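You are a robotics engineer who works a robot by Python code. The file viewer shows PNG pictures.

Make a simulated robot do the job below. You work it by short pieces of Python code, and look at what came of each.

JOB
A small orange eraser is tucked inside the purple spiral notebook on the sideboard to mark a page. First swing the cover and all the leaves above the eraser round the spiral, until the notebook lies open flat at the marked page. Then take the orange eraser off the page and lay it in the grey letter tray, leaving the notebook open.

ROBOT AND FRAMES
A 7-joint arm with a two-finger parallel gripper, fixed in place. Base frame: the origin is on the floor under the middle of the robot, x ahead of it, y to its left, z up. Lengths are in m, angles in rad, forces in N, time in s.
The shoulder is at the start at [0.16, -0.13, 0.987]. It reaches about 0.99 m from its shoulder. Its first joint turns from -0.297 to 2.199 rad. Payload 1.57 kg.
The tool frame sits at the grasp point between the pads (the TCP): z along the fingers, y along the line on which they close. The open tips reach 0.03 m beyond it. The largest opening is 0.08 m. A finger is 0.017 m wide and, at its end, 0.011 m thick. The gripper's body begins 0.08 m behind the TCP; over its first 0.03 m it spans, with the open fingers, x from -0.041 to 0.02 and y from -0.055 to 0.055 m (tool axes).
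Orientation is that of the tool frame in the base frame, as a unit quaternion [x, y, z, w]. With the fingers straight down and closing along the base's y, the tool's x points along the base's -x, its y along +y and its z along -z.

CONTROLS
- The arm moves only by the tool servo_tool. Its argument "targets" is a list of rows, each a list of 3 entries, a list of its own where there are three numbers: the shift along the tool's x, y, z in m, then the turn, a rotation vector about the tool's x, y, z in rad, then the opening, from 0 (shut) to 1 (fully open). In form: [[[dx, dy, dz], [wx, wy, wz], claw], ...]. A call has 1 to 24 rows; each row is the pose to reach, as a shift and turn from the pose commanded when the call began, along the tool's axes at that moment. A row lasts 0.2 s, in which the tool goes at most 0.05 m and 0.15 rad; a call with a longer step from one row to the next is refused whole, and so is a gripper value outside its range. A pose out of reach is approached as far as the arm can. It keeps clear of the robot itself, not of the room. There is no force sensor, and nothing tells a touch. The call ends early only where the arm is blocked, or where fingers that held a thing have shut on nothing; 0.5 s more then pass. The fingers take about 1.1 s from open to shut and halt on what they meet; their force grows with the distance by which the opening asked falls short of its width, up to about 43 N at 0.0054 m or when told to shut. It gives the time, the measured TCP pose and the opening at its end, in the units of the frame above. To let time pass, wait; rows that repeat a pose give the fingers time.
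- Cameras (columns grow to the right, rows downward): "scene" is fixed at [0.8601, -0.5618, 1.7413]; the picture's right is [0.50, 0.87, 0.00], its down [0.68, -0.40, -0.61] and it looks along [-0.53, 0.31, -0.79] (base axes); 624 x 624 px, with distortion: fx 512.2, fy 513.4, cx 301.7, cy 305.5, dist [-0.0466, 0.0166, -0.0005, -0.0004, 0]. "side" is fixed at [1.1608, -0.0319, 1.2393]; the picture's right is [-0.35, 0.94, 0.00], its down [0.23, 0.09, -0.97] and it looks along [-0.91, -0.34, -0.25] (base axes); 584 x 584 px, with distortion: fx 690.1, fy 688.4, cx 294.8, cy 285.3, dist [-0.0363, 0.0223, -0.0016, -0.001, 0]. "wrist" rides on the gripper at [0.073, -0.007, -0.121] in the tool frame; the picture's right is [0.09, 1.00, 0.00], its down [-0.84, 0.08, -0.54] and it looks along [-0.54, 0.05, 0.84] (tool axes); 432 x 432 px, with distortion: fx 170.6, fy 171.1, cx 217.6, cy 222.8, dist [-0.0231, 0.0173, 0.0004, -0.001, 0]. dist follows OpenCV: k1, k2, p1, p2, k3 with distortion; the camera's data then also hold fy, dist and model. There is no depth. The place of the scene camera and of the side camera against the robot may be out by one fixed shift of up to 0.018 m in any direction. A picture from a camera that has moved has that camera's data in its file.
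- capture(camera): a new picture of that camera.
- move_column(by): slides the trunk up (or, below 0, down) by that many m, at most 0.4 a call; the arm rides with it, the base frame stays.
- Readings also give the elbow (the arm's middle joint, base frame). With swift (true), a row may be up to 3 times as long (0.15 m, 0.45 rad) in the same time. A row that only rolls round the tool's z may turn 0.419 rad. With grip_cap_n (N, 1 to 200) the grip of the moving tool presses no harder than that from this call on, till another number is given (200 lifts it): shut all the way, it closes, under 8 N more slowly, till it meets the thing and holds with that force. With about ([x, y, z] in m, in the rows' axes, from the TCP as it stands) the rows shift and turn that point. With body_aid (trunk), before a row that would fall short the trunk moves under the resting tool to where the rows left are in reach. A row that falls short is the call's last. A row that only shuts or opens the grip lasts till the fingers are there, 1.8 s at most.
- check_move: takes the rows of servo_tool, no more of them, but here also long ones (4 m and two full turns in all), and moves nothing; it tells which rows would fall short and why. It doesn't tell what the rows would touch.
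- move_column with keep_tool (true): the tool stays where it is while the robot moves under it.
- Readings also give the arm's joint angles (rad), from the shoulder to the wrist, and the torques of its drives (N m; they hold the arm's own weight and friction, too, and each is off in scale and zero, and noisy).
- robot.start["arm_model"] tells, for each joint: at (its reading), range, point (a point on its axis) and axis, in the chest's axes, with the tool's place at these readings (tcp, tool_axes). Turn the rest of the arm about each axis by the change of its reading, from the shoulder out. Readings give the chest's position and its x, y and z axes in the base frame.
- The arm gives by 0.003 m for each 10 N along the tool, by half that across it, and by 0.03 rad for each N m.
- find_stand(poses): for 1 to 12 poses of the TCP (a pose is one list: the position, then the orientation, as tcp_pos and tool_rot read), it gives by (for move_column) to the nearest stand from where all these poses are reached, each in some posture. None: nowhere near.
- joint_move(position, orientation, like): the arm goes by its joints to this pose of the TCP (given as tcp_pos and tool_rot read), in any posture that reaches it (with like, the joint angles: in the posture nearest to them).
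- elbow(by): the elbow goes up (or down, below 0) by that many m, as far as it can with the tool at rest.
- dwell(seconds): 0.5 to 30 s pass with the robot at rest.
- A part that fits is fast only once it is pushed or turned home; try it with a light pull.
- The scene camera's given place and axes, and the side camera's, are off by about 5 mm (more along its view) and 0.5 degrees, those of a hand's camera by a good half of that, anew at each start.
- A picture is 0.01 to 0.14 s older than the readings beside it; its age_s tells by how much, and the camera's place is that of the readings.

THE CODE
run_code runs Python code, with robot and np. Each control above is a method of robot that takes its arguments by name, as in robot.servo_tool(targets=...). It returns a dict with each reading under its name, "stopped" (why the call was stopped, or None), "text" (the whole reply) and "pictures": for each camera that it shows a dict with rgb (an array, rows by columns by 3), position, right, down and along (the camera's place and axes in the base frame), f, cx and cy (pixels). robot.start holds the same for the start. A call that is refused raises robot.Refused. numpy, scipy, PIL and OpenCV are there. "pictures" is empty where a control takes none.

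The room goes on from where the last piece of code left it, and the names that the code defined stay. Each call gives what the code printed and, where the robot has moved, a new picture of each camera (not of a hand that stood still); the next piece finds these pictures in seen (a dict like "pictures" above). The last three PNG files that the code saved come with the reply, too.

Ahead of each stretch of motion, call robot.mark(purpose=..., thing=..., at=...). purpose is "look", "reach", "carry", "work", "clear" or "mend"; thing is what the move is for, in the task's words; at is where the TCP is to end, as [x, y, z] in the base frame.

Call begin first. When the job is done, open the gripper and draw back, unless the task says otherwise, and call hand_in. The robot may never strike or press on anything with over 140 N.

Request:
begin()

```text
The code runs in /workdir/runs/start0.
time_s: 0.0
tcp_pos: [0.7089, -0.0343, 1.0518]
tool_rot: [0.001, 1.0, 0.0, 0.001]
gripper_width: 0.08
joint angles: [-0.175, 0.428, -0.005, 1.419, 0.002, 1.295, 0.169]
joint torques: [-0.43, -16.23, -0.31, -6.11, 0.33, -0.12, -0.08]
elbow: [0.3588, -0.0961, 1.3375]
trunk travel left (down, up): [-0.562, 0.228]
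chest position: [0.1607, 0.0006, 0.9869]
chest axes: [[1.0, 0.0004, -0.0005], [-0.0004, 1.0, -0.0003], [0.0005, 0.0003, 1.0]]
at 0 s; pictures: scene, wrist, side
```

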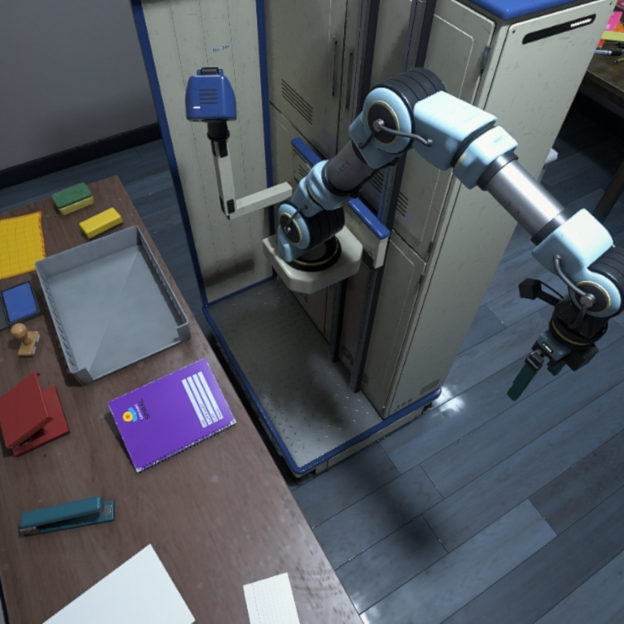

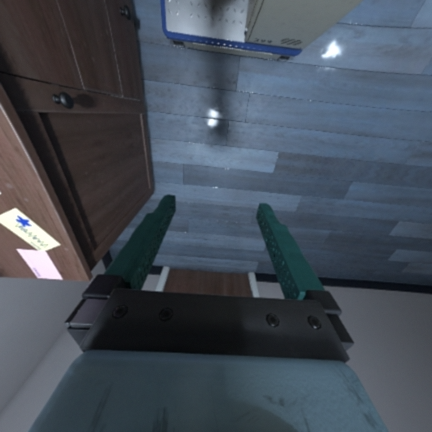

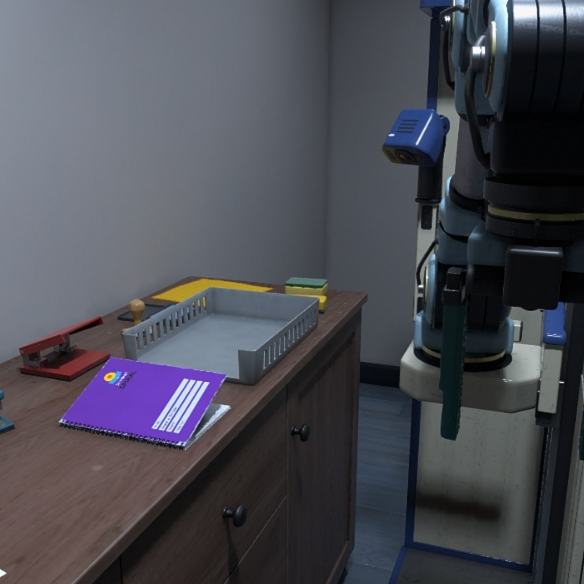

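```python
import cv2, json
from PIL import Image
st=robot.start
print({k:v for k,v in st.items() if k not in('pictures','text')})
P=st['pictures']
for k,p in P.items():
    print(k,{a:b for a,b in p.items() if a!='rgb'})
def crop(p,box,s,name):
    im=Image.fromarray(p['rgb'] if isinstance(p,dict) else p).crop(box); im=im.resize((im.width*s,im.height*s),Image.BICUBIC); im.save(name)
def avg(cam,n=6):
    ps=[robot.capture(camera=cam)['pictures'][cam] for i in range(n)]
    p=dict(ps[-1]); p['rgb']=np.mean([q['rgb'] for q in ps],0).round().astype(np.uint8); return p
S0=avg('scene');D0=avg('side')
crop(S0,(90,340,250,490),6,'a.png');crop(D0,(40,335,250,465),5,'b.png')
```

```text
{'stopped': None, 'time_s': 0.0, 'tcp_pos': [0.7089, -0.0343, 1.0518], 'tool_rot': [0.001, 1.0, 0.0, 0.001], 'gripper_width': 0.08, 'joint angles': [-0.175, 0.428, -0.005, 1.419, 0.002, 1.295, 0.169], 'joint torques': [-0.43, -16.23, -0.31, -6.11, 0.33, -0.12, -0.08], 'elbow': [0.3588, -0.0961, 1.3375], 'trunk travel left (down, up)': [-0.562, 0.228], 'chest position': [0.1607, 0.0006, 0.9869], 'chest axes': [[1.0, 0.0004, -0.0005], [-0.0004, 1.0, -0.0003], [0.0005, 0.0003, 1.0]], 'arm_model': {'at': [-0.17488, 0.42708, -0.00576, 1.41878, 0.00192, 1.29573, 0.16895], 'range': [[-0.2618, 2.16421], [-0.31416, 2.70526], [-2.56563, 2.56563], [0.03491, 2.56563], [-2.86234, 2.86234], [-2.00713, 2.00713], [-3.00197, 3.00197]], 'point': [[-0.0005, -0.1302, -0.0996], [-0.0005, -0.1303, 0.0004], [0.0487, -0.1216, 0.1105], [0.1986, -0.0954, 0.351], [0.3175, -0.075, 0.3576], [0.548, -0.0356, 0.2918], [0.548, -0.0357, 0.2218]], 'axis': [[0.0005, 0.0003, -1.0], [-0.1741, 0.9847, 0.0002], [0.4074, 0.0719, 0.9104], [-0.1689, 0.9856, -0.0022], [0.9488, 0.162, -0.2711], [-0.1684, 0.9857, -0.0003], [0.0007, -0.0002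, -1.0]], 'slides': [False, False, False, False, False, False, False], 'tcp': [0.5481, -0.0357, 0.0668], 'tool_axes': [[-1.0, -0.0002, -0.0007], [-0.0002, 1.0, -0.0002], [0.0007, -0.0002, -1.0]]}}
scene {'position': array([ 0.8601, -0.5618,  1.7413]), 'right': array([0.5004, 0.8658, 0.    ]), 'down': array([ 0.6848, -0.3958, -0.6119]), 'along': array([-0.5298,  0.3062, -0.7909]), 'f': 512.2, 'cx': 301.7, 'cy': 305.5, 'fy': 513.4, 'dist': array([-0.0466,  0.0166, -0.0005, -0.0004,  0.    ]), 'model': 'radial', 'age_s': 0.062}
wrist {'position': array([ 0.6359, -0.0439,  1.1742]), 'right': array([-0.0932,  0.9957, -0.0018]), 'down': array([0.8374, 0.0794, 0.5408]), 'along': array([ 0.5386,  0.0489, -0.8411]), 'f': 170.6, 'cx': 217.6, 'cy': 222.8, 'fy': 171.1, 'dist': array([-0.0231,  0.0173,  0.0004, -0.001 ,  0.    ]), 'model': 'radial', 'age_s': 0.031}
side {'position': array([ 1.1608, -0.0319,  1.2393]), 'right': array([-0.3464,  0.9381,  0.    ]), 'down': array([ 0.2337,  0.0863, -0.9685]), 'along': array([-0.9085, -0.3355, -0.2491]), 'f': 690.1, 'cx': 294.8, 'cy': 285.3, 'fy': 688.4, 'dist': array([-0.0363,  0.0223, -0.0016, -0.001 ,  0.    ]), 'model': 'radial', 'age_s': 0.096}
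at 0 s; pictures: a.png, b.png
```

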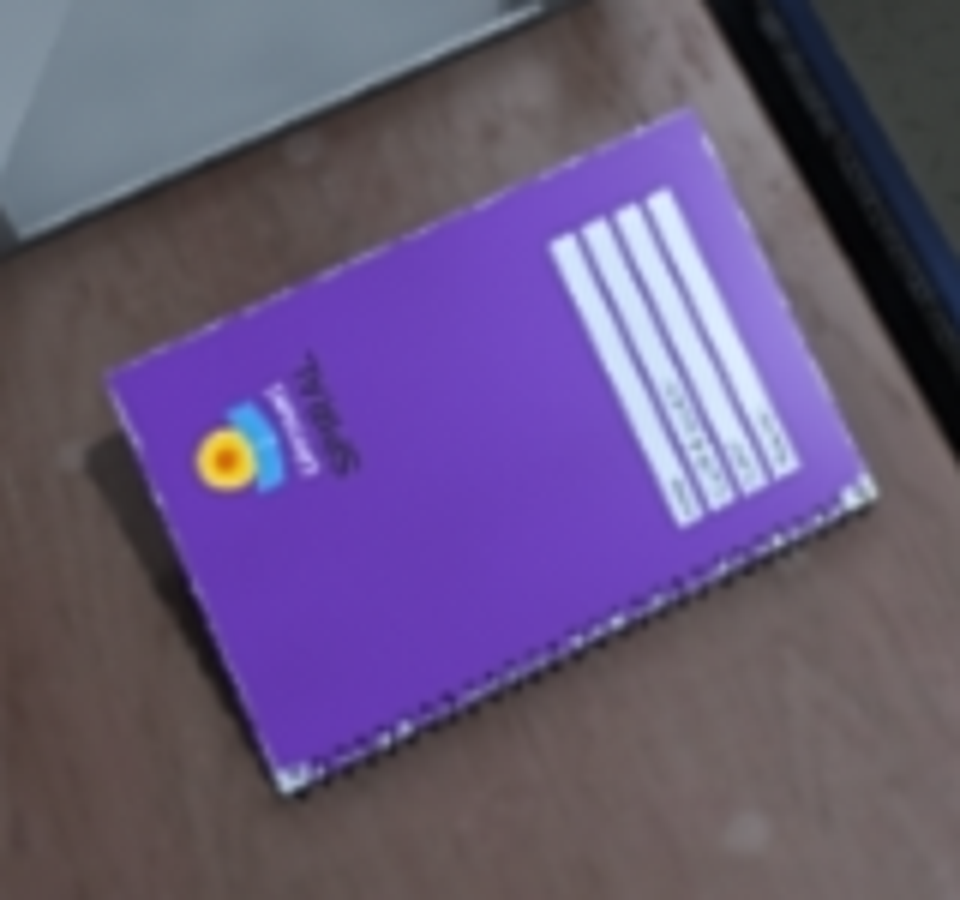

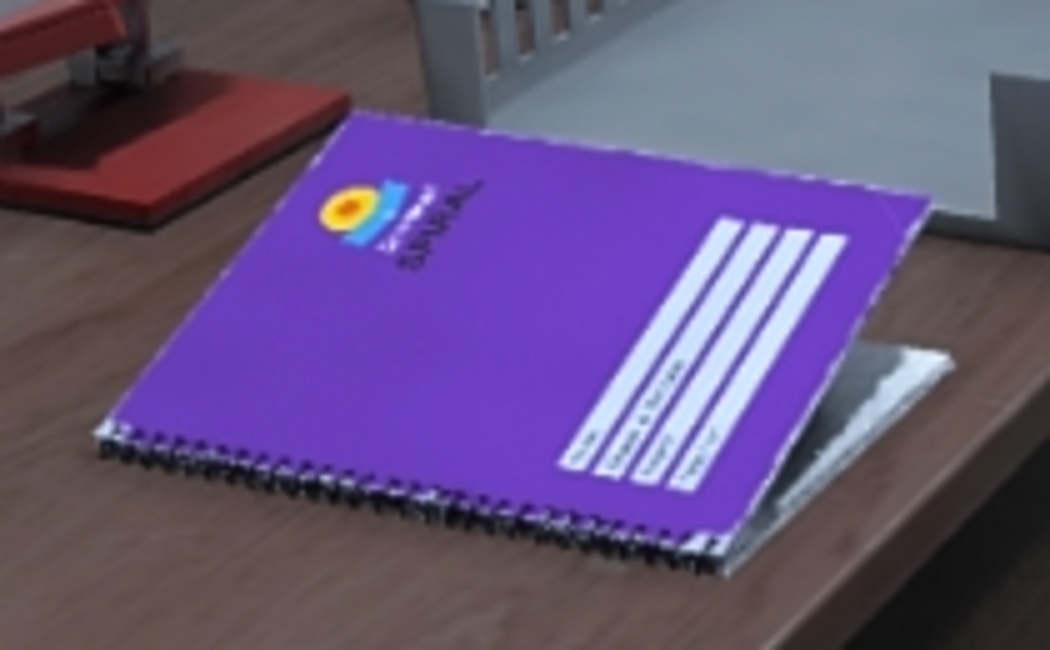

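```python
from scipy.spatial.transform import Rotation as Rot
np.set_printoptions(precision=4,suppress=True,linewidth=160)
def KD(p): return np.array([[p['f'],0,p['cx']],[0,p['fy'],p['cy']],[0,0,1]]),np.array(p['dist'],float)
def Rc(p): return np.array([p['right'],p['down'],p['along']]).T
def ray(p,uv):
    K,D=KD(p); n=cv2.undistortPoints(np.array([[uv]],float),K,D)[0,0]
    d=Rc(p)@np.array([n[0],n[1],1]); return np.array(p['position']),d/np.linalg.norm(d)
def proj(p,X):
    X=np.atleast_2d(X).astype(float); K,D=KD(p); c=(X-p['position'])@Rc(p)
    return cv2.projectPoints(c,np.zeros(3),np.zeros(3),K,D)[0][:,0]
def tri(*obs):
    A=np.zeros((3,3));b=np.zeros(3);rs=[ray(p,uv) for p,uv in obs]
    for o,d in rs:
        M=np.eye(3)-np.outer(d,d);A+=M;b+=M@o
    X=np.linalg.solve(A,b); return X,[round(float(np.linalg.norm(np.cross(X-o,d))),4) for o,d in rs]
def onz(p,uv,z):
    o,d=ray(p,uv); return o+d*(z-o[2])/d[2]
def un(uv,box,s): return (box[0]+(uv[0]+.5)/s-.5,box[1]+(uv[1]+.5)/s-.5)
sc=lambda *uv:un(uv,(90,340),6); sd=lambda *uv:un(uv,(40,335),5)
N={}
for n,a,b in [('A',(105,375),(354,110)),('B',(692,106),(932,198)),('C',(876,487),(728,543)),('D',(281,790),(98,430)),('sun',(226,460),(348,208)),('l1',(548,243),(720,217)),('l2',(667,187),(848,236)),('l3',(801,467),(694,492)),('l4',(681,529),(558,466))]:
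    X,e=tri((S0,sc(*a)),(D0,sd(*b)));N[n]=X;print(n,X,e)
for a,b in('AB','BC','CD','DA'):print(a,b,np.linalg.norm(N[a]-N[b]),N[b]-N[a])
crop(S0,(0,170,230,400),4,'a.png');crop(D0,(100,260,380,410),4,'b.png');crop(S0,(0,350,380,624),3,'c.png')
```

```text
A [ 0.2879 -0.6631  0.8568] [0.0053, 0.0053]
B [ 0.2874 -0.4595  0.8553] [0.0052, 0.0052]
C [ 0.4192 -0.4589  0.8045] [0.0041, 0.0041]
D [ 0.4196 -0.664   0.8034] [0.0049, 0.0049]
sun [ 0.3261 -0.64    0.8409] [0.0053, 0.0053]
l1 [ 0.3074 -0.5209  0.8477] [0.0047, 0.0047]
l2 [ 0.3072 -0.4782  0.8477] [0.0047, 0.0047]
l3 [ 0.4028 -0.478   0.8087] [0.0045, 0.0045]
l4 [ 0.4034 -0.5209  0.8093] [0.0042, 0.0042]
A B 0.20361055405595574 [-0.0005  0.2036 -0.0015]
B C 0.14123970107282066 [ 0.1318  0.0005 -0.0509]
C D 0.20507653538374188 [ 0.0004 -0.2051 -0.0011]
D A 0.1420967414593744 [-0.1316  0.0009  0.0535]
at 0 s; pictures: a.png, b.png, c.png
```

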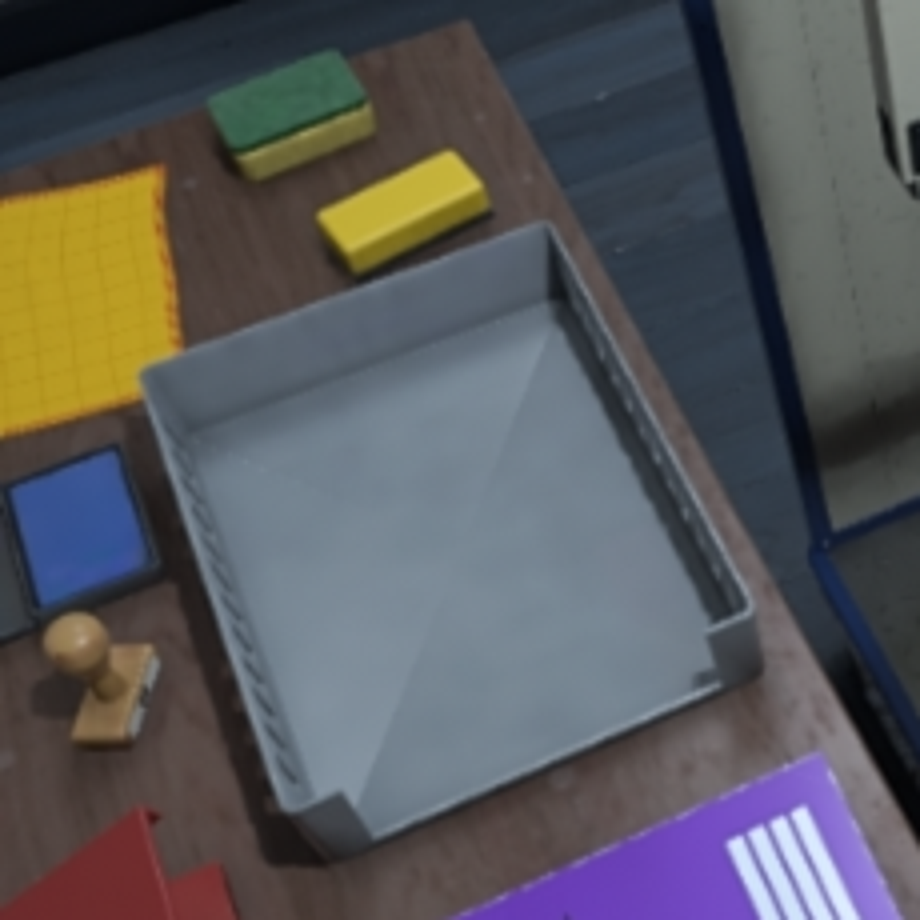

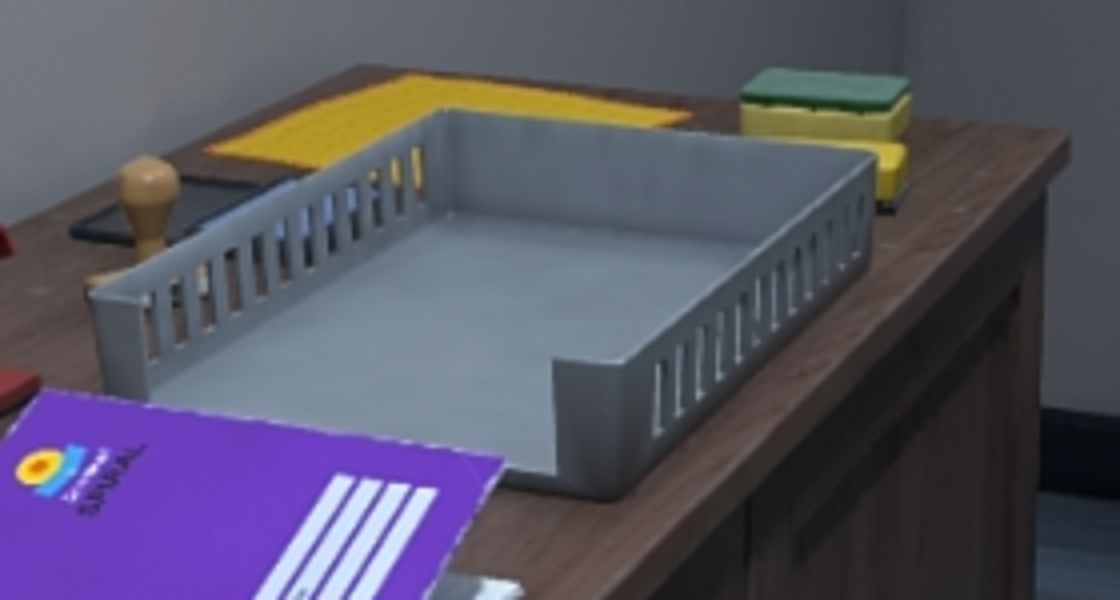

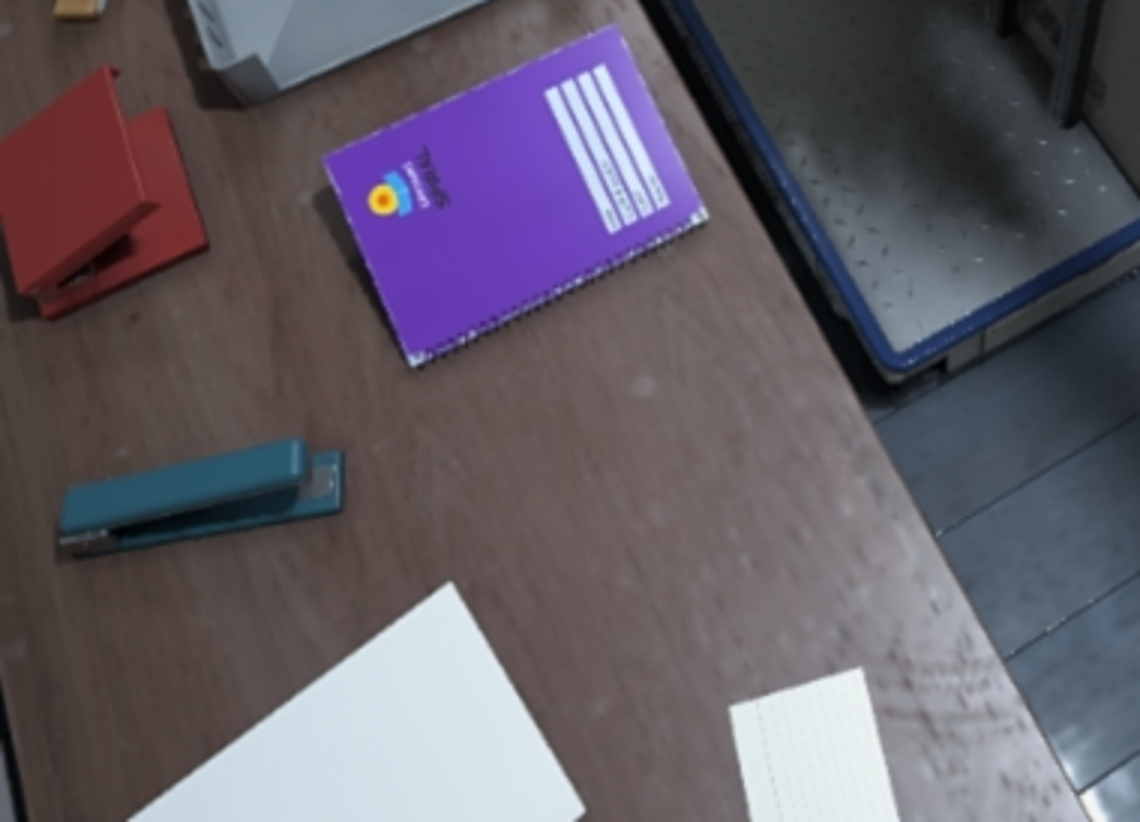

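```python
s4=lambda *uv:un(uv,(0,170),4); d4=lambda *uv:un(uv,(100,260),4)
for n,a,b in [('tabcorner',(467,20),(1070,131)),('trayBL',(143,375),(445,109)),('trayBR',(549,223),(875,152)),('trayFRin',(707,632),(553,360)),('trayFRinlow',(722,682),(556,474)),('trayFLin',(344,792),(141,299)),('stamp',(77,643),(148,182))]:
    X,e=tri((S0,s4(*a)),(D0,d4(*b)));N[n]=X;print(n,X,e)
def pose(r): return np.array(r['tcp_pos']),Rot.from_quat(r['tool_rot']).as_matrix()
def overlay(p,pts,box,s,name):
    im=Image.fromarray(p['rgb']).crop(box); im=np.array(im.resize((im.width*s,im.height*s),Image.BICUBIC))
    for uv in proj(p,pts):
        cv2.circle(im,(int((uv[0]-box[0]+.5)*s),int((uv[1]-box[1]+.5)*s)),3,(255,0,0),-1)
    Image.fromarray(im).save(name)
p0,R0=pose(st)
tips=np.array([[sx*.0085,sy*y,.03] for sx in(-1,1) for sy in(-1,1) for y in(.04,.051)])
W0=avg('wrist')
overlay(S0,p0+tips@R0.T,(490,270,620,410),7,'a.png');overlay(D0,p0+tips@R0.T,(420,230,584,480),4,'b.png');overlay(W0,p0+tips@R0.T,(60,160,370,380),3,'c.png')
```

```text
tabcorner [-0.4504 -0.4304  0.8009] [0.0065, 0.0065]
trayBL [-0.1411 -0.7028  0.8645] [0.005, 0.005]
trayBR [-0.1412 -0.4555  0.8648] [0.0063, 0.0063]
trayFRin [ 0.1931 -0.4832  0.8599] [0.0055, 0.0055]
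trayFRinlow [ 0.1902 -0.484   0.8089] [0.0059, 0.0059]
trayFLin [ 0.1965 -0.6767  0.8639] [0.0048, 0.0048]
stamp [ 0.0358 -0.7761  0.8634] [0.0055, 0.0055]
at 0 s; pictures: a.png, b.png, c.png
```

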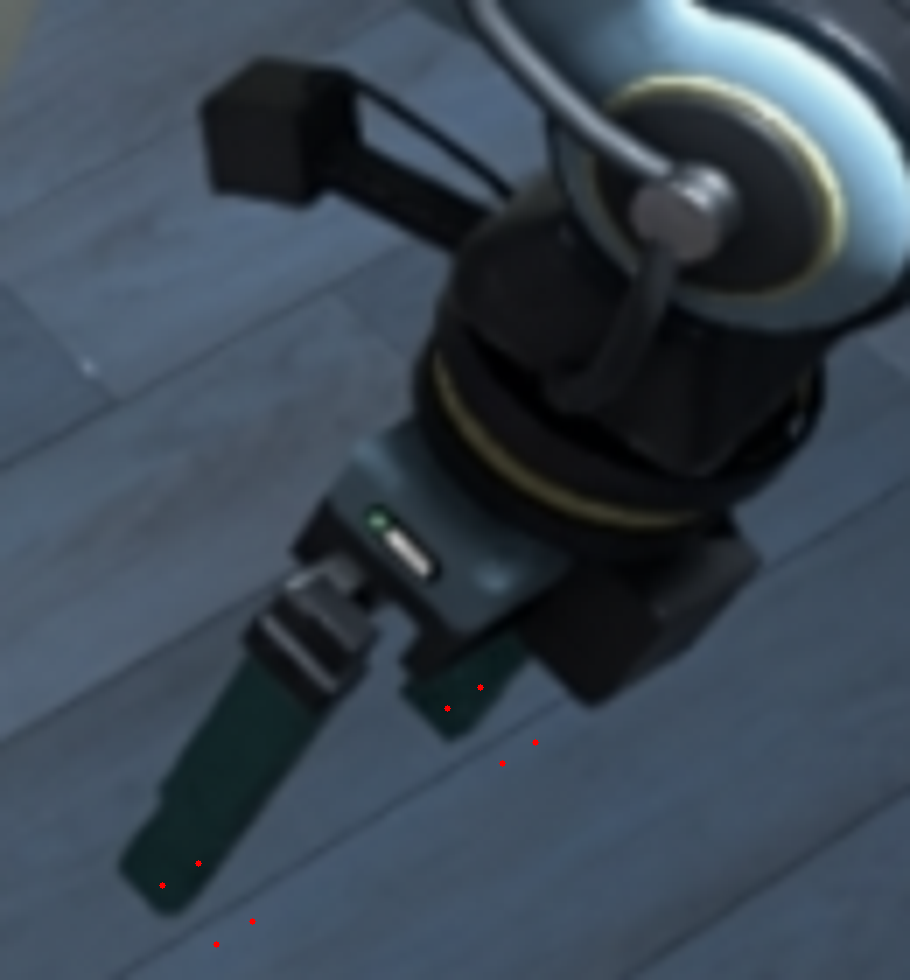

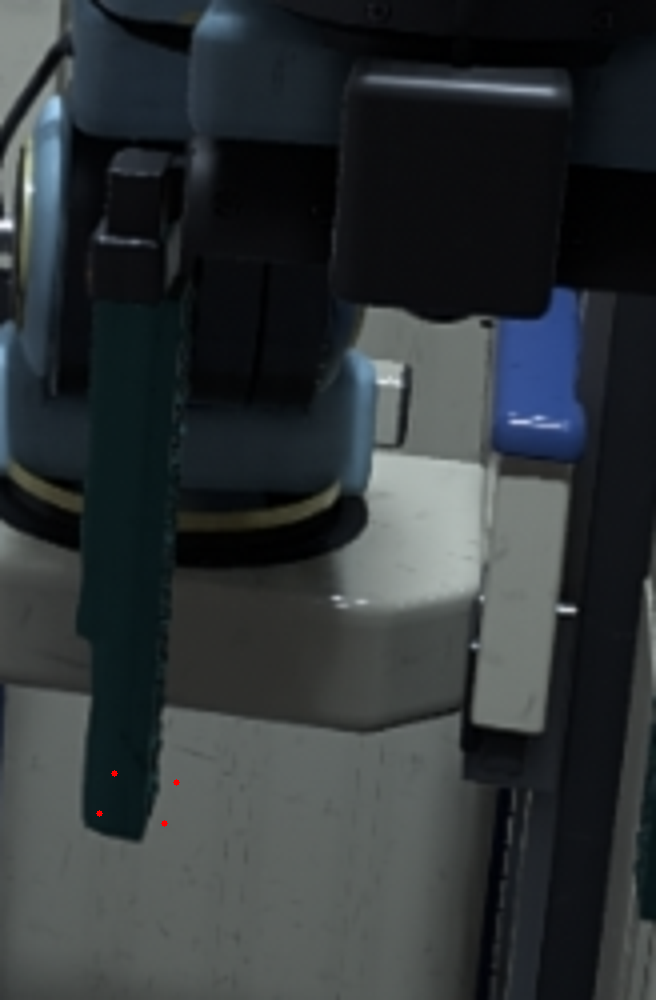

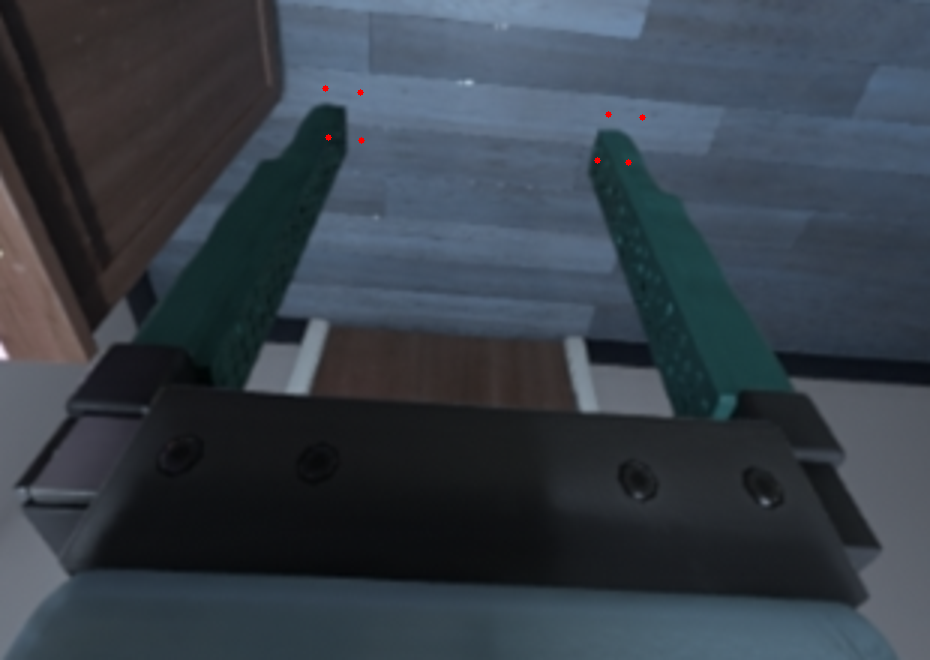

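```python
from scipy.optimize import least_squares
AM=st['arm_model'];q0=np.array(AM['at']);QR=np.array(AM['range']);PT=np.array(AM['point']);AX=np.array(AM['axis']);AX/=np.linalg.norm(AX,axis=1)[:,None]
CH=np.array(st['chest position'])
def fk(q,dz=0,allp=False):
    R=np.eye(3);t=np.zeros(3);ps=[]
    for i in range(7):
        ps.append(R@PT[i]+t)
        Ri=Rot.from_rotvec(AX[i]*(q[i]-q0[i])).as_matrix()
        t=R@(PT[i]-Ri@PT[i])+t;R=R@Ri
    off=CH+[0,0,dz]
    p=R@np.array(AM['tcp'])+t+off;Rt=R@np.array(AM['tool_axes']).T
    return (p,Rt,np.array(ps)+off) if allp else (p,Rt)
def ik(p,R,qi,dz=0,w=.002):
    def f(q):
        a,B=fk(q,dz);return np.r_[a-p,.3*Rot.from_matrix(B@R.T).as_rotvec(),w*(q-qi)]
    s=least_squares(f,np.clip(qi,QR[:,0]+1e-3,QR[:,1]-1e-3),bounds=(QR[:,0],QR[:,1]));return s.x,np.linalg.norm(s.fun[:6])
print(tri((S0,(210,95)),(D0,(416,137))))
H=np.array([.42,-.459,.803])
def cover_pose(th,r=.118,al=0,dep=0.0,sgn=1,H=H,off=0):
    u=np.array([-np.cos(th),0,np.sin(th)]);n=np.array([np.sin(th),0,np.cos(th)]);a=np.array([0,-1.,0])
    z=a*np.cos(al)-u*np.sin(al); x=sgn*(u*np.cos(al)+a*np.sin(al)); y=np.cross(z,x)
    return H+r*u+dep*a+off*n,np.array([x,y,z]).T
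rng=np.random.default_rng(0)
for dz in(0,.1,.22):
  for al in(-25,0,20):
    for sgn in(1,-1):
        p,R=cover_pose(np.radians(175),al=np.radians(al),sgn=sgn)
        sols=[ik(p,R,np.array([.3,1.,0,2.,a,b,c]),dz) for a,b in((1.3,-1.3),(-1.8,1.3)) for c in(-2,0,2)]
        done=[]
        for q,e in sols:
            if e>.002 or any(np.abs(q-d).max()<.7 for d in done):continue
            done.append(q);qq=q;em=0
            for th in np.linspace(175,21,9):
                qq,e=ik(*cover_pose(np.radians(th),al=np.radians(al),sgn=sgn),qq,dz);em=max(em,e)
            q3,e3=ik(*cover_pose(np.radians(21),al=np.radians(al),sgn=sgn,dep=-.06),qq,dz)
            if em<.003:print(dz,al,sgn,q.round(2),qq.round(2),q3.round(2),round(e3,3))
```

```text
(array([-0.047 , -0.251 ,  1.1961]), [0.0062, 0.0062])
0 -25 1 [ 0.35  1.04 -0.07  2.38 -2.37  1.76 -1.26] [ 0.53  1.04  0.04  2.48 -1.59  1.78  1.63] [ 0.43  1.08  0.14  2.54 -1.4   1.8   1.72] 0.0
0 -25 -1 [ 0.35  1.04 -0.06  2.38  0.77 -1.77 -1.27] [ 0.53  1.04  0.04  2.48  1.55 -1.78  1.62] [ 0.43  1.07  0.14  2.54  1.75 -1.8   1.72] 0.0
0.1 -25 1 [ 0.32  1.32 -0.09  2.19 -2.32  1.8  -1.17] [ 0.52  1.33  0.03  2.29 -1.58  1.78  1.72] [ 0.44  1.37  0.13  2.34 -1.42  1.81  1.82] 0.0
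0.1 -25 -1 [ 0.33  1.32 -0.08  2.19  0.82 -1.81 -1.17] [ 0.52  1.33  0.03  2.29  1.56 -1.78  1.72] [ 0.44  1.37  0.13  2.34  1.72 -1.81  1.82] 0.0
0.22 -25 1 [ 0.29  1.62 -0.11  1.9  -2.26  1.77 -1.14] [ 0.54  1.63  0.04  2.   -1.6   1.8   1.72] [ 0.47  1.66  0.13  2.04 -1.48  1.85  1.81] 0.0
0.22 -25 -1 [ 0.3   1.62 -0.1   1.9   0.87 -1.78 -1.15] [ 0.54  1.63  0.04  2.    1.54 -1.8   1.72] [ 0.47  1.66  0.13  2.04  1.66 -1.85  1.81] 0.0
0.22 0 1 [ 0.23  1.56 -0.04  1.72 -1.81  1.57 -1.34] [ 0.65  1.66  0.02  2.23 -2.06  2.01  1.84] [ 0.5   1.72  0.1   2.27 -1.87  2.01  1.96] 0.0
0.22 0 -1 [ 0.24  1.56 -0.03  1.72  1.33 -1.58 -1.34] [ 0.65  1.66  0.02  2.23  1.08 -2.01  1.84] [ 0.5   1.72  0.1   2.27  1.27 -2.01  1.96] 0.0
0.22 20 1 [-0.26  1.73 -0.63  1.51 -0.78  1.   -1.83] [ 0.33  1.77 -0.27  2.36 -2.23  1.87  2.17] [ 0.28  1.8  -0.11  2.41 -2.08  1.96  2.18] 0.0
0.22 20 1 [ 0.27  1.56  0.02  1.51 -1.49  1.56 -1.56] [ 0.5   1.73 -0.21  2.36 -2.33  2.01  2.04] [ 0.34  1.79 -0.1   2.41 -2.1   2.01  2.15] 0.0
0.22 20 -1 [ 0.28  1.56  0.03  1.51  1.64 -1.57 -1.56] [ 0.5   1.73 -0.21  2.36  0.81 -2.01  2.04] [ 0.34  1.79 -0.09  2.41  1.04 -2.01  2.15] 0.0
at 0 s; pictures: none, as the robot has not moved
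```

```python
CMD=[p0.copy(),R0.copy()]
def rows(ps,base=None):
    b,Rb=base or CMD
    return [[(Rb.T@(p-b)).tolist(),Rot.from_matrix(Rb.T@R).as_rotvec().tolist(),float(g)] for p,R,g in ps]
def chk(ps):
    r=robot.check_move(targets=rows(ps));print(r['text'])
rad=np.radians
for al in(-25,-20,-15):
    ps=[(*cover_pose(rad(21),al=rad(al),dep=-.075),.35),(*cover_pose(rad(21),al=rad(al),dep=0),.35)]+[(*cover_pose(rad(t),al=rad(al)),0) for t in np.linspace(40,170,8)]+[(*cover_pose(rad(170),al=rad(al),dep=-.05),0.2)]
    print(al);chk(ps)
    print(robot.find_stand(poses=[list(p)+list(Rot.from_matrix(R).as_quat()) for p,R,g in ps])['text'])
```

```text
-25
would fall short: row 11 (row 11: the arm would meet the robot's body; short by 0.025 m and 0.0 rad; another posture of the arm reaches the last pose; with body_aid the robot looks for a place from which the rows are in reach)
by: 0.0
-20
would fall short: row 1, 2, 11 (row 1: joint 4 at its end (1 is at the shoulder); short by 0.085 m and 0.244 rad; another posture of the arm reaches the last pose; with body_aid the robot looks for a place from which the rows are in reach)
by: 0.1
-15
would fall short: row 1, 2, 3, 4, 5, 10, 11 (row 1: joint 4 at its end (1 is at the shoulder); short by 0.12 m and 0.349 rad; another posture of the arm reaches the last pose; with body_aid the robot looks for a place from which the rows are in reach)
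by: 0.1
at 0 s; pictures: scene, wrist, side
```

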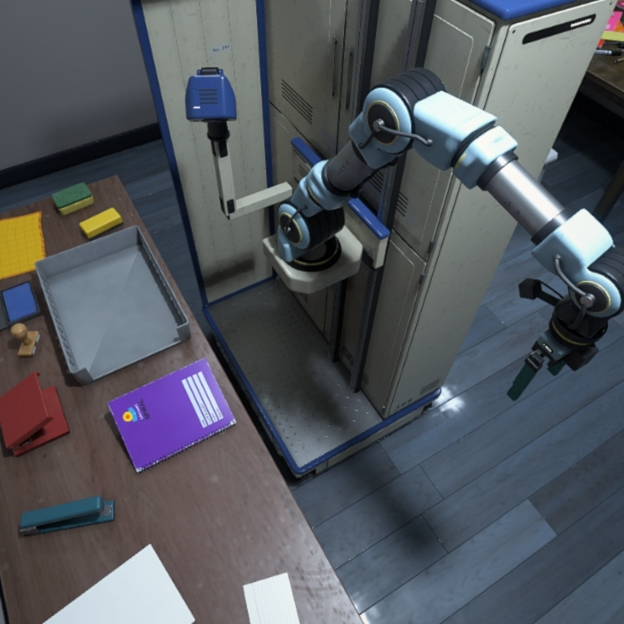

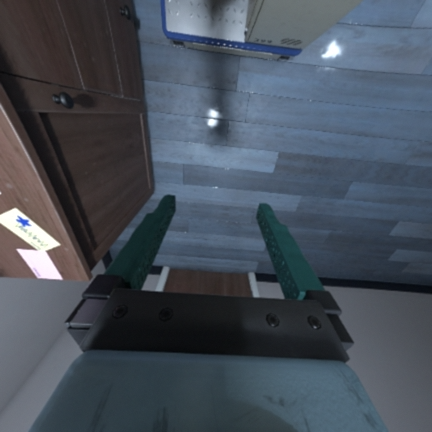

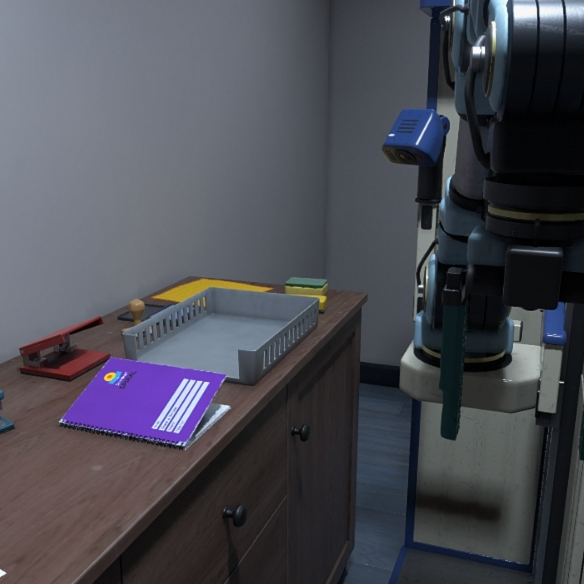

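```python
pre=cover_pose(rad(21),al=rad(-25),dep=-.075)
robot.mark(purpose='reach',thing='cover and leaves of the purple spiral notebook',at=pre[0].tolist())
r=robot.move_column(by=.12);print(r['text'])
CMD=list(pose(r));LAST=r
for al in(-25,-20):
    ps=[(*cover_pose(rad(21),al=rad(al),dep=-.075),.35),(*cover_pose(rad(21),al=rad(al),dep=0),.35)]+[(*cover_pose(rad(t),al=rad(al)),0) for t in np.linspace(40,170,8)]+[(*cover_pose(rad(170),al=rad(al),dep=-.05),0.2)]
    print(al);chk(ps)
LOG=[dict(r=st,S=S0,D=D0,W=W0)]
def snap(r,n=4):
    d=dict(r=r,S=avg('scene',n),D=avg('side',n),W=avg('wrist',n));LOG.append(d);return d
L=snap(r)
```

```text
time_s: 2.0
tcp_pos: [0.711, -0.0343, 1.1722]
tool_rot: [0.001, 1.0, -0.001, 0.0]
gripper_width: 0.08
joint angles: [-0.175, 0.428, -0.007, 1.419, 0.002, 1.295, 0.168]
joint torques: [-0.48, -16.46, -0.55, -6.87, 0.27, 0.01, 0.0]
elbow: [0.36, -0.0976, 1.457]
trunk travel left (down, up): [-0.682, 0.108]
chest position: [0.1606, 0.0005, 1.1075]
chest axes: [[1.0, 0.0, -0.0005], [0.0, 1.0, -0.0003], [0.0005, 0.0003, 1.0]]
-25
would fall short: row 11 (row 11: the arm would meet the robot's body; short by 0.04 m and 0.0 rad; another posture of the arm reaches the last pose; with body_aid the robot looks for a place from which the rows are in reach)
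-20
would fall short: row 11 (row 11: the arm would meet the robot's body; short by 0.05 m and 0.052 rad; another posture of the arm reaches the last pose; with body_aid the robot looks for a place from which the rows are in reach)
at 2 s; pictures: scene, wrist, side
```

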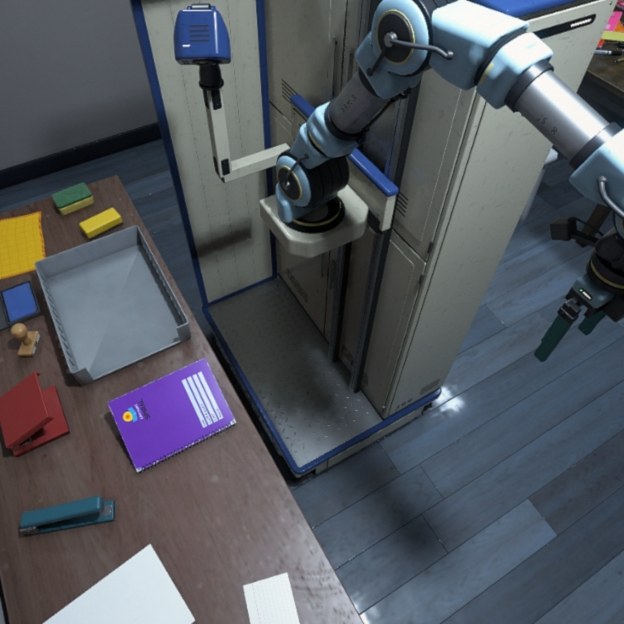

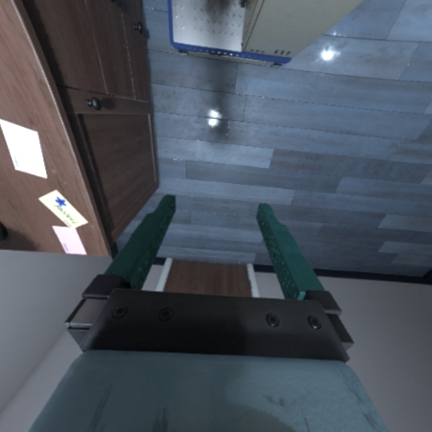

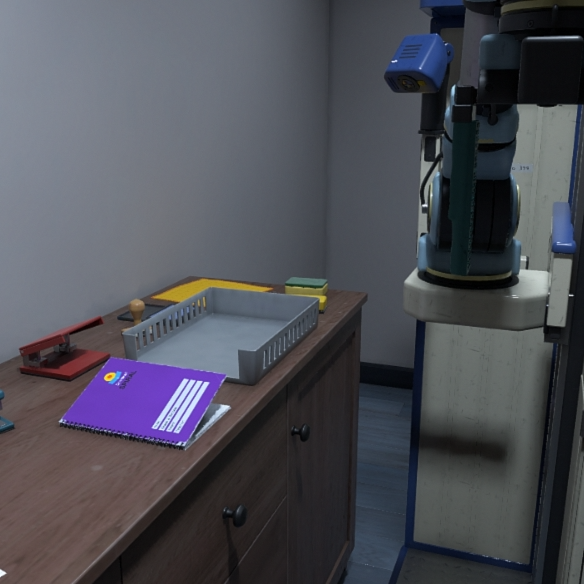

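```python
for al in(-28,-25,-20,-15):
  for rr,dep in((.15,-.03),(.165,-.015),(.17,0),(.14,-.04)):
    ps=[(*cover_pose(rad(21),al=rad(al),dep=-.075),.35),(*cover_pose(rad(21),al=rad(al),dep=0),.35)]+[(*cover_pose(rad(t),al=rad(al)),0) for t in np.linspace(40,170,8)]+[(*cover_pose(rad(170),r=rr,al=rad(al),dep=dep),0.2)]
    print(al,rr,dep,end=' ');chk(ps)
```

```text
-28 0.15 -0.03 every row is in reach
-28 0.165 -0.015 every row is in reach
-28 0.17 0 every row is in reach
-28 0.14 -0.04 would fall short: row 11 (row 11: the arm would meet the robot's body; short by 0.009 m and 0.0 rad; another posture of the arm reaches the last pose; with body_aid the robot looks for a place from which the rows are in reach)
-25 0.15 -0.03 would fall short: row 11 (row 11: the arm would meet the robot's body; short by 0.017 m and 0.0 rad; another posture of the arm reaches the last pose; with body_aid the robot looks for a place from which the rows are in reach)
-25 0.165 -0.015 every row is in reach
-25 0.17 0 every row is in reach
-25 0.14 -0.04 would fall short: row 11 (row 11: the arm would meet the robot's body; short by 0.026 m and 0.0 rad; another posture of the arm reaches the last pose; with body_aid the robot looks for a place from which the rows are in reach)
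-20 0.15 -0.03 would fall short: row 11 (row 11: the arm would meet the robot's body; short by 0.044 m and 0.052 rad; another posture of the arm reaches the last pose; with body_aid the robot looks for a place from which the rows are in reach)
-20 0.165 -0.015 would fall short: row 11 (row 11: the arm would meet the robot's body; short by 0.05 m and 0.052 rad; another posture of the arm reaches the last pose; with body_aid the robot looks for a place from which the rows are in reach)
-20 0.17 0 would fall short: row 11 (row 11: the arm would meet the robot's body; short by 0.052 m and 0.052 rad; another posture of the arm reaches the last pose; with body_aid the robot looks for a place from which the rows are in reach)
-20 0.14 -0.04 would fall short: row 11 (row 11: the arm would meet the robot's body; short by 0.046 m and 0.052 rad; another posture of the arm reaches the last pose; with body_aid the robot looks for a place from which the rows are in reach)
-15 0.15 -0.03 would fall short: row 10, 11 (row 10: the arm would meet the robot's body; short by 0.001 m and 0.175 rad; another posture of the arm reaches the last pose; with body_aid the robot looks for a place from which the rows are in reach)
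-15 0.165 -0.015 would fall short: row 10, 11 (row 10: the arm would meet the robot's body; short by 0.001 m and 0.175 rad; another posture of the arm reaches the last pose; with body_aid the robot looks for a place from which the rows are in reach)
-15 0.17 0 would fall short: row 10, 11 (row 10: the arm would meet the robot's body; short by 0.001 m and 0.175 rad; another posture of the arm reaches the last pose; with body_aid the robot looks for a place from which the rows are in reach)
-15 0.14 -0.04 would fall short: row 10, 11 (row 10: the arm would meet the robot's body; short by 0.001 m and 0.175 rad; another posture of the arm reaches the last pose; with body_aid the robot looks for a place from which the rows are in reach)
at 2 s; pictures: scene, wrist, side
```

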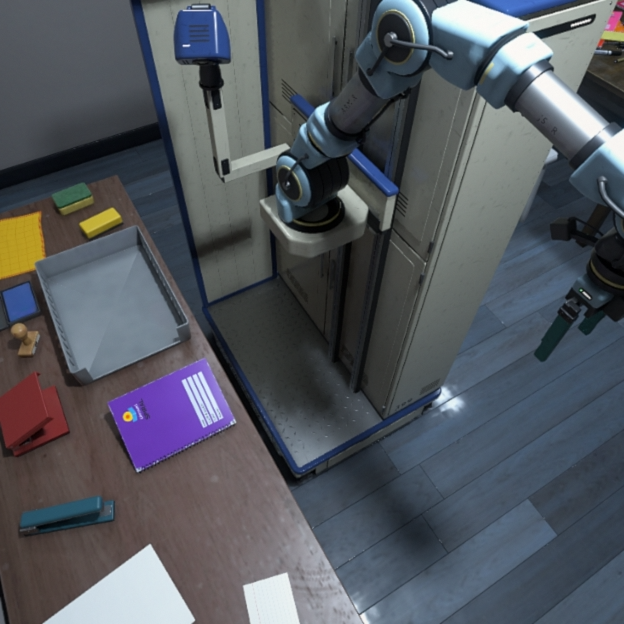

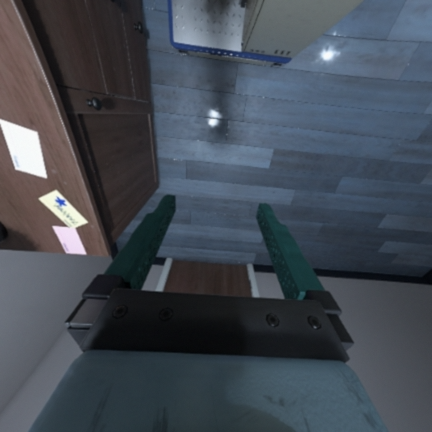

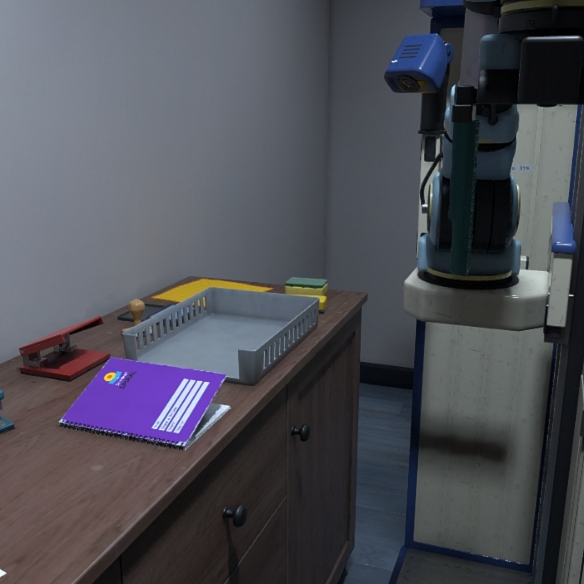

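```python
from scipy.spatial.transform import Slerp
def ease(n,a=.25):
    t=np.arange(1,n+1)/n;v=1/(1-a)
    return np.where(t<a,v*t*t/(2*a),np.where(t>1-a,1-v*(1-t)**2/(2*a),v*(t-a/2)))
def line(A,B,n,g0,g1,a=.25):
    sl=Slerp([0,1],Rot.from_matrix([A[1],B[1]]))
    return [(A[0]+(B[0]-A[0])*s,sl(min(s,1)).as_matrix(),g0+(g1-g0)*s) for s in ease(n,a)]
def steps(ps):
    q=[tuple(CMD)]+[p[:2] for p in ps]
    return max(np.linalg.norm(b[0]-a[0]) for a,b in zip(q,q[1:])),max(Rot.from_matrix(a[1].T@b[1]).magnitude() for a,b in zip(q,q[1:]))
def go(ps,**k):
    global CMD,LAST
    r=robot.servo_tool(targets=rows(ps),**k);LAST=r;print(r['text'])
    p,R=pose(r);e=p-ps[-1][0];w=Rot.from_matrix(R@ps[-1][1].T).as_rotvec();print('err',e,w)
    CMD=[ps[-1][0].copy(),ps[-1][1].copy()] if (not r['stopped'] and np.linalg.norm(e)<.006) else [p,R]
    return r
AL=rad(-28)
pre=cover_pose(rad(21),al=AL,dep=-.07,r=.11,H=H+[.008,.006,0],off=-.002)
ps=line(CMD,pre,18,1,.35);print(steps(ps))
c=robot.check_move(targets=rows(ps));print(c['text'])
if 'every row' in c['text']:
    robot.mark(purpose='reach',thing='cover and leaves of the purple spiral notebook',at=pre[0].tolist())
    r=go(ps);L=snap(r);crop(L['W'],(90,70,350,330),4,'a.png')
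```

```text
(np.float64(0.045716028898908065), 0.12901259473679863)
every row is in reach
time_s: 6.1
tcp_pos: [0.3256, -0.3844, 0.8396]
tool_rot: [-0.042, -0.644, 0.707, 0.29]
gripper_width: 0.0281
joint angles: [-0.037, 1.428, -0.188, 2.232, -1.166, 1.351, 1.635]
joint torques: [-1.15, -16.88, -3.53, 5.68, 0.74, 0.69, -0.12]
elbow: [0.5609, -0.1223, 1.1242]
joints allow a turn about the tool's z of: [1.396, -4.712]
trunk travel left (down, up): [-0.682, 0.108]
chest position: [0.1606, 0.0003, 1.1076]
chest axes: [[1.0, 0.0, -0.0006], [0.0, 1.0, -0.0001], [0.0006, 0.0001, 1.0]]
err [ 0.001  -0.0014 -0.001 ] [-0.0004 -0.0027  0.0068]
at 6 s; pictures: scene, wrist, side, a.png
```

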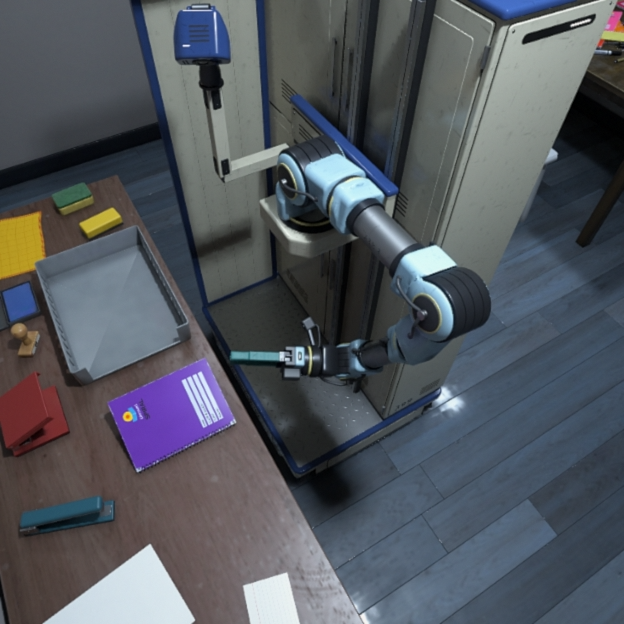

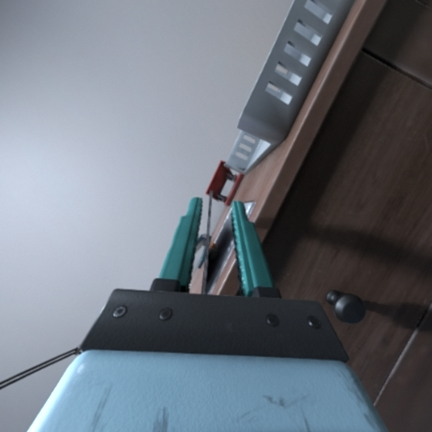

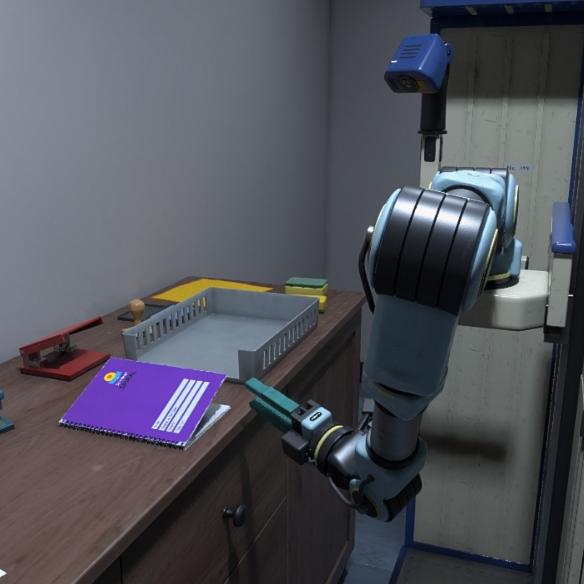

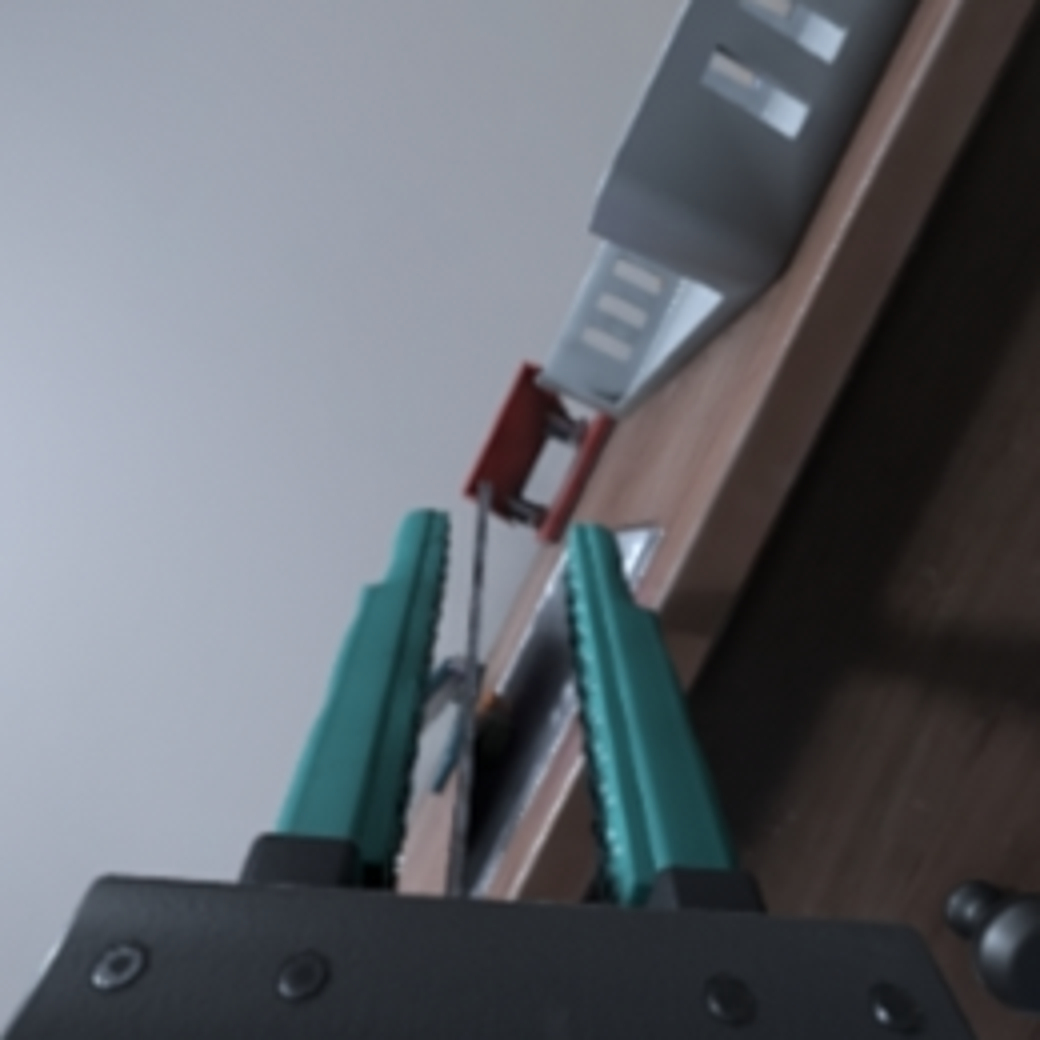

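```python
p,R=pose(r)
def tipsw(w): return np.array([[sx*.0085,sy*y,.03] for sx in(-1,1) for sy in(-1,1) for y in(w/2,w/2+.011)])
T=p+tipsw(.0281)@R.T
overlay(L['S'],T,(195,325,315,395),8,'a.png');overlay(L['D'],T,(170,355,330,460),7,'b.png')
overlay(L['W'],np.array([N[k] for k in('A','B','C','D','trayFRin','trayFLin','trayFRinlow')]),(180,115,300,300),6,'c.png')
print({a:b for a,b in L['W'].items() if a!='rgb'})
```

```text
{'position': array([ 0.3196, -0.2446,  0.8476]), 'right': array([-0.4292,  0.044 , -0.9021]), 'down': array([ 0.9009,  0.0914, -0.4242]), 'along': array([ 0.0639, -0.9949, -0.0789]), 'f': 170.6, 'cx': 217.6, 'cy': 222.8, 'fy': 171.1, 'dist': array([-0.0231,  0.0173,  0.0004, -0.001 ,  0.    ]), 'model': 'radial', 'age_s': 0.033}
at 6 s; pictures: a.png, b.png, c.png
```

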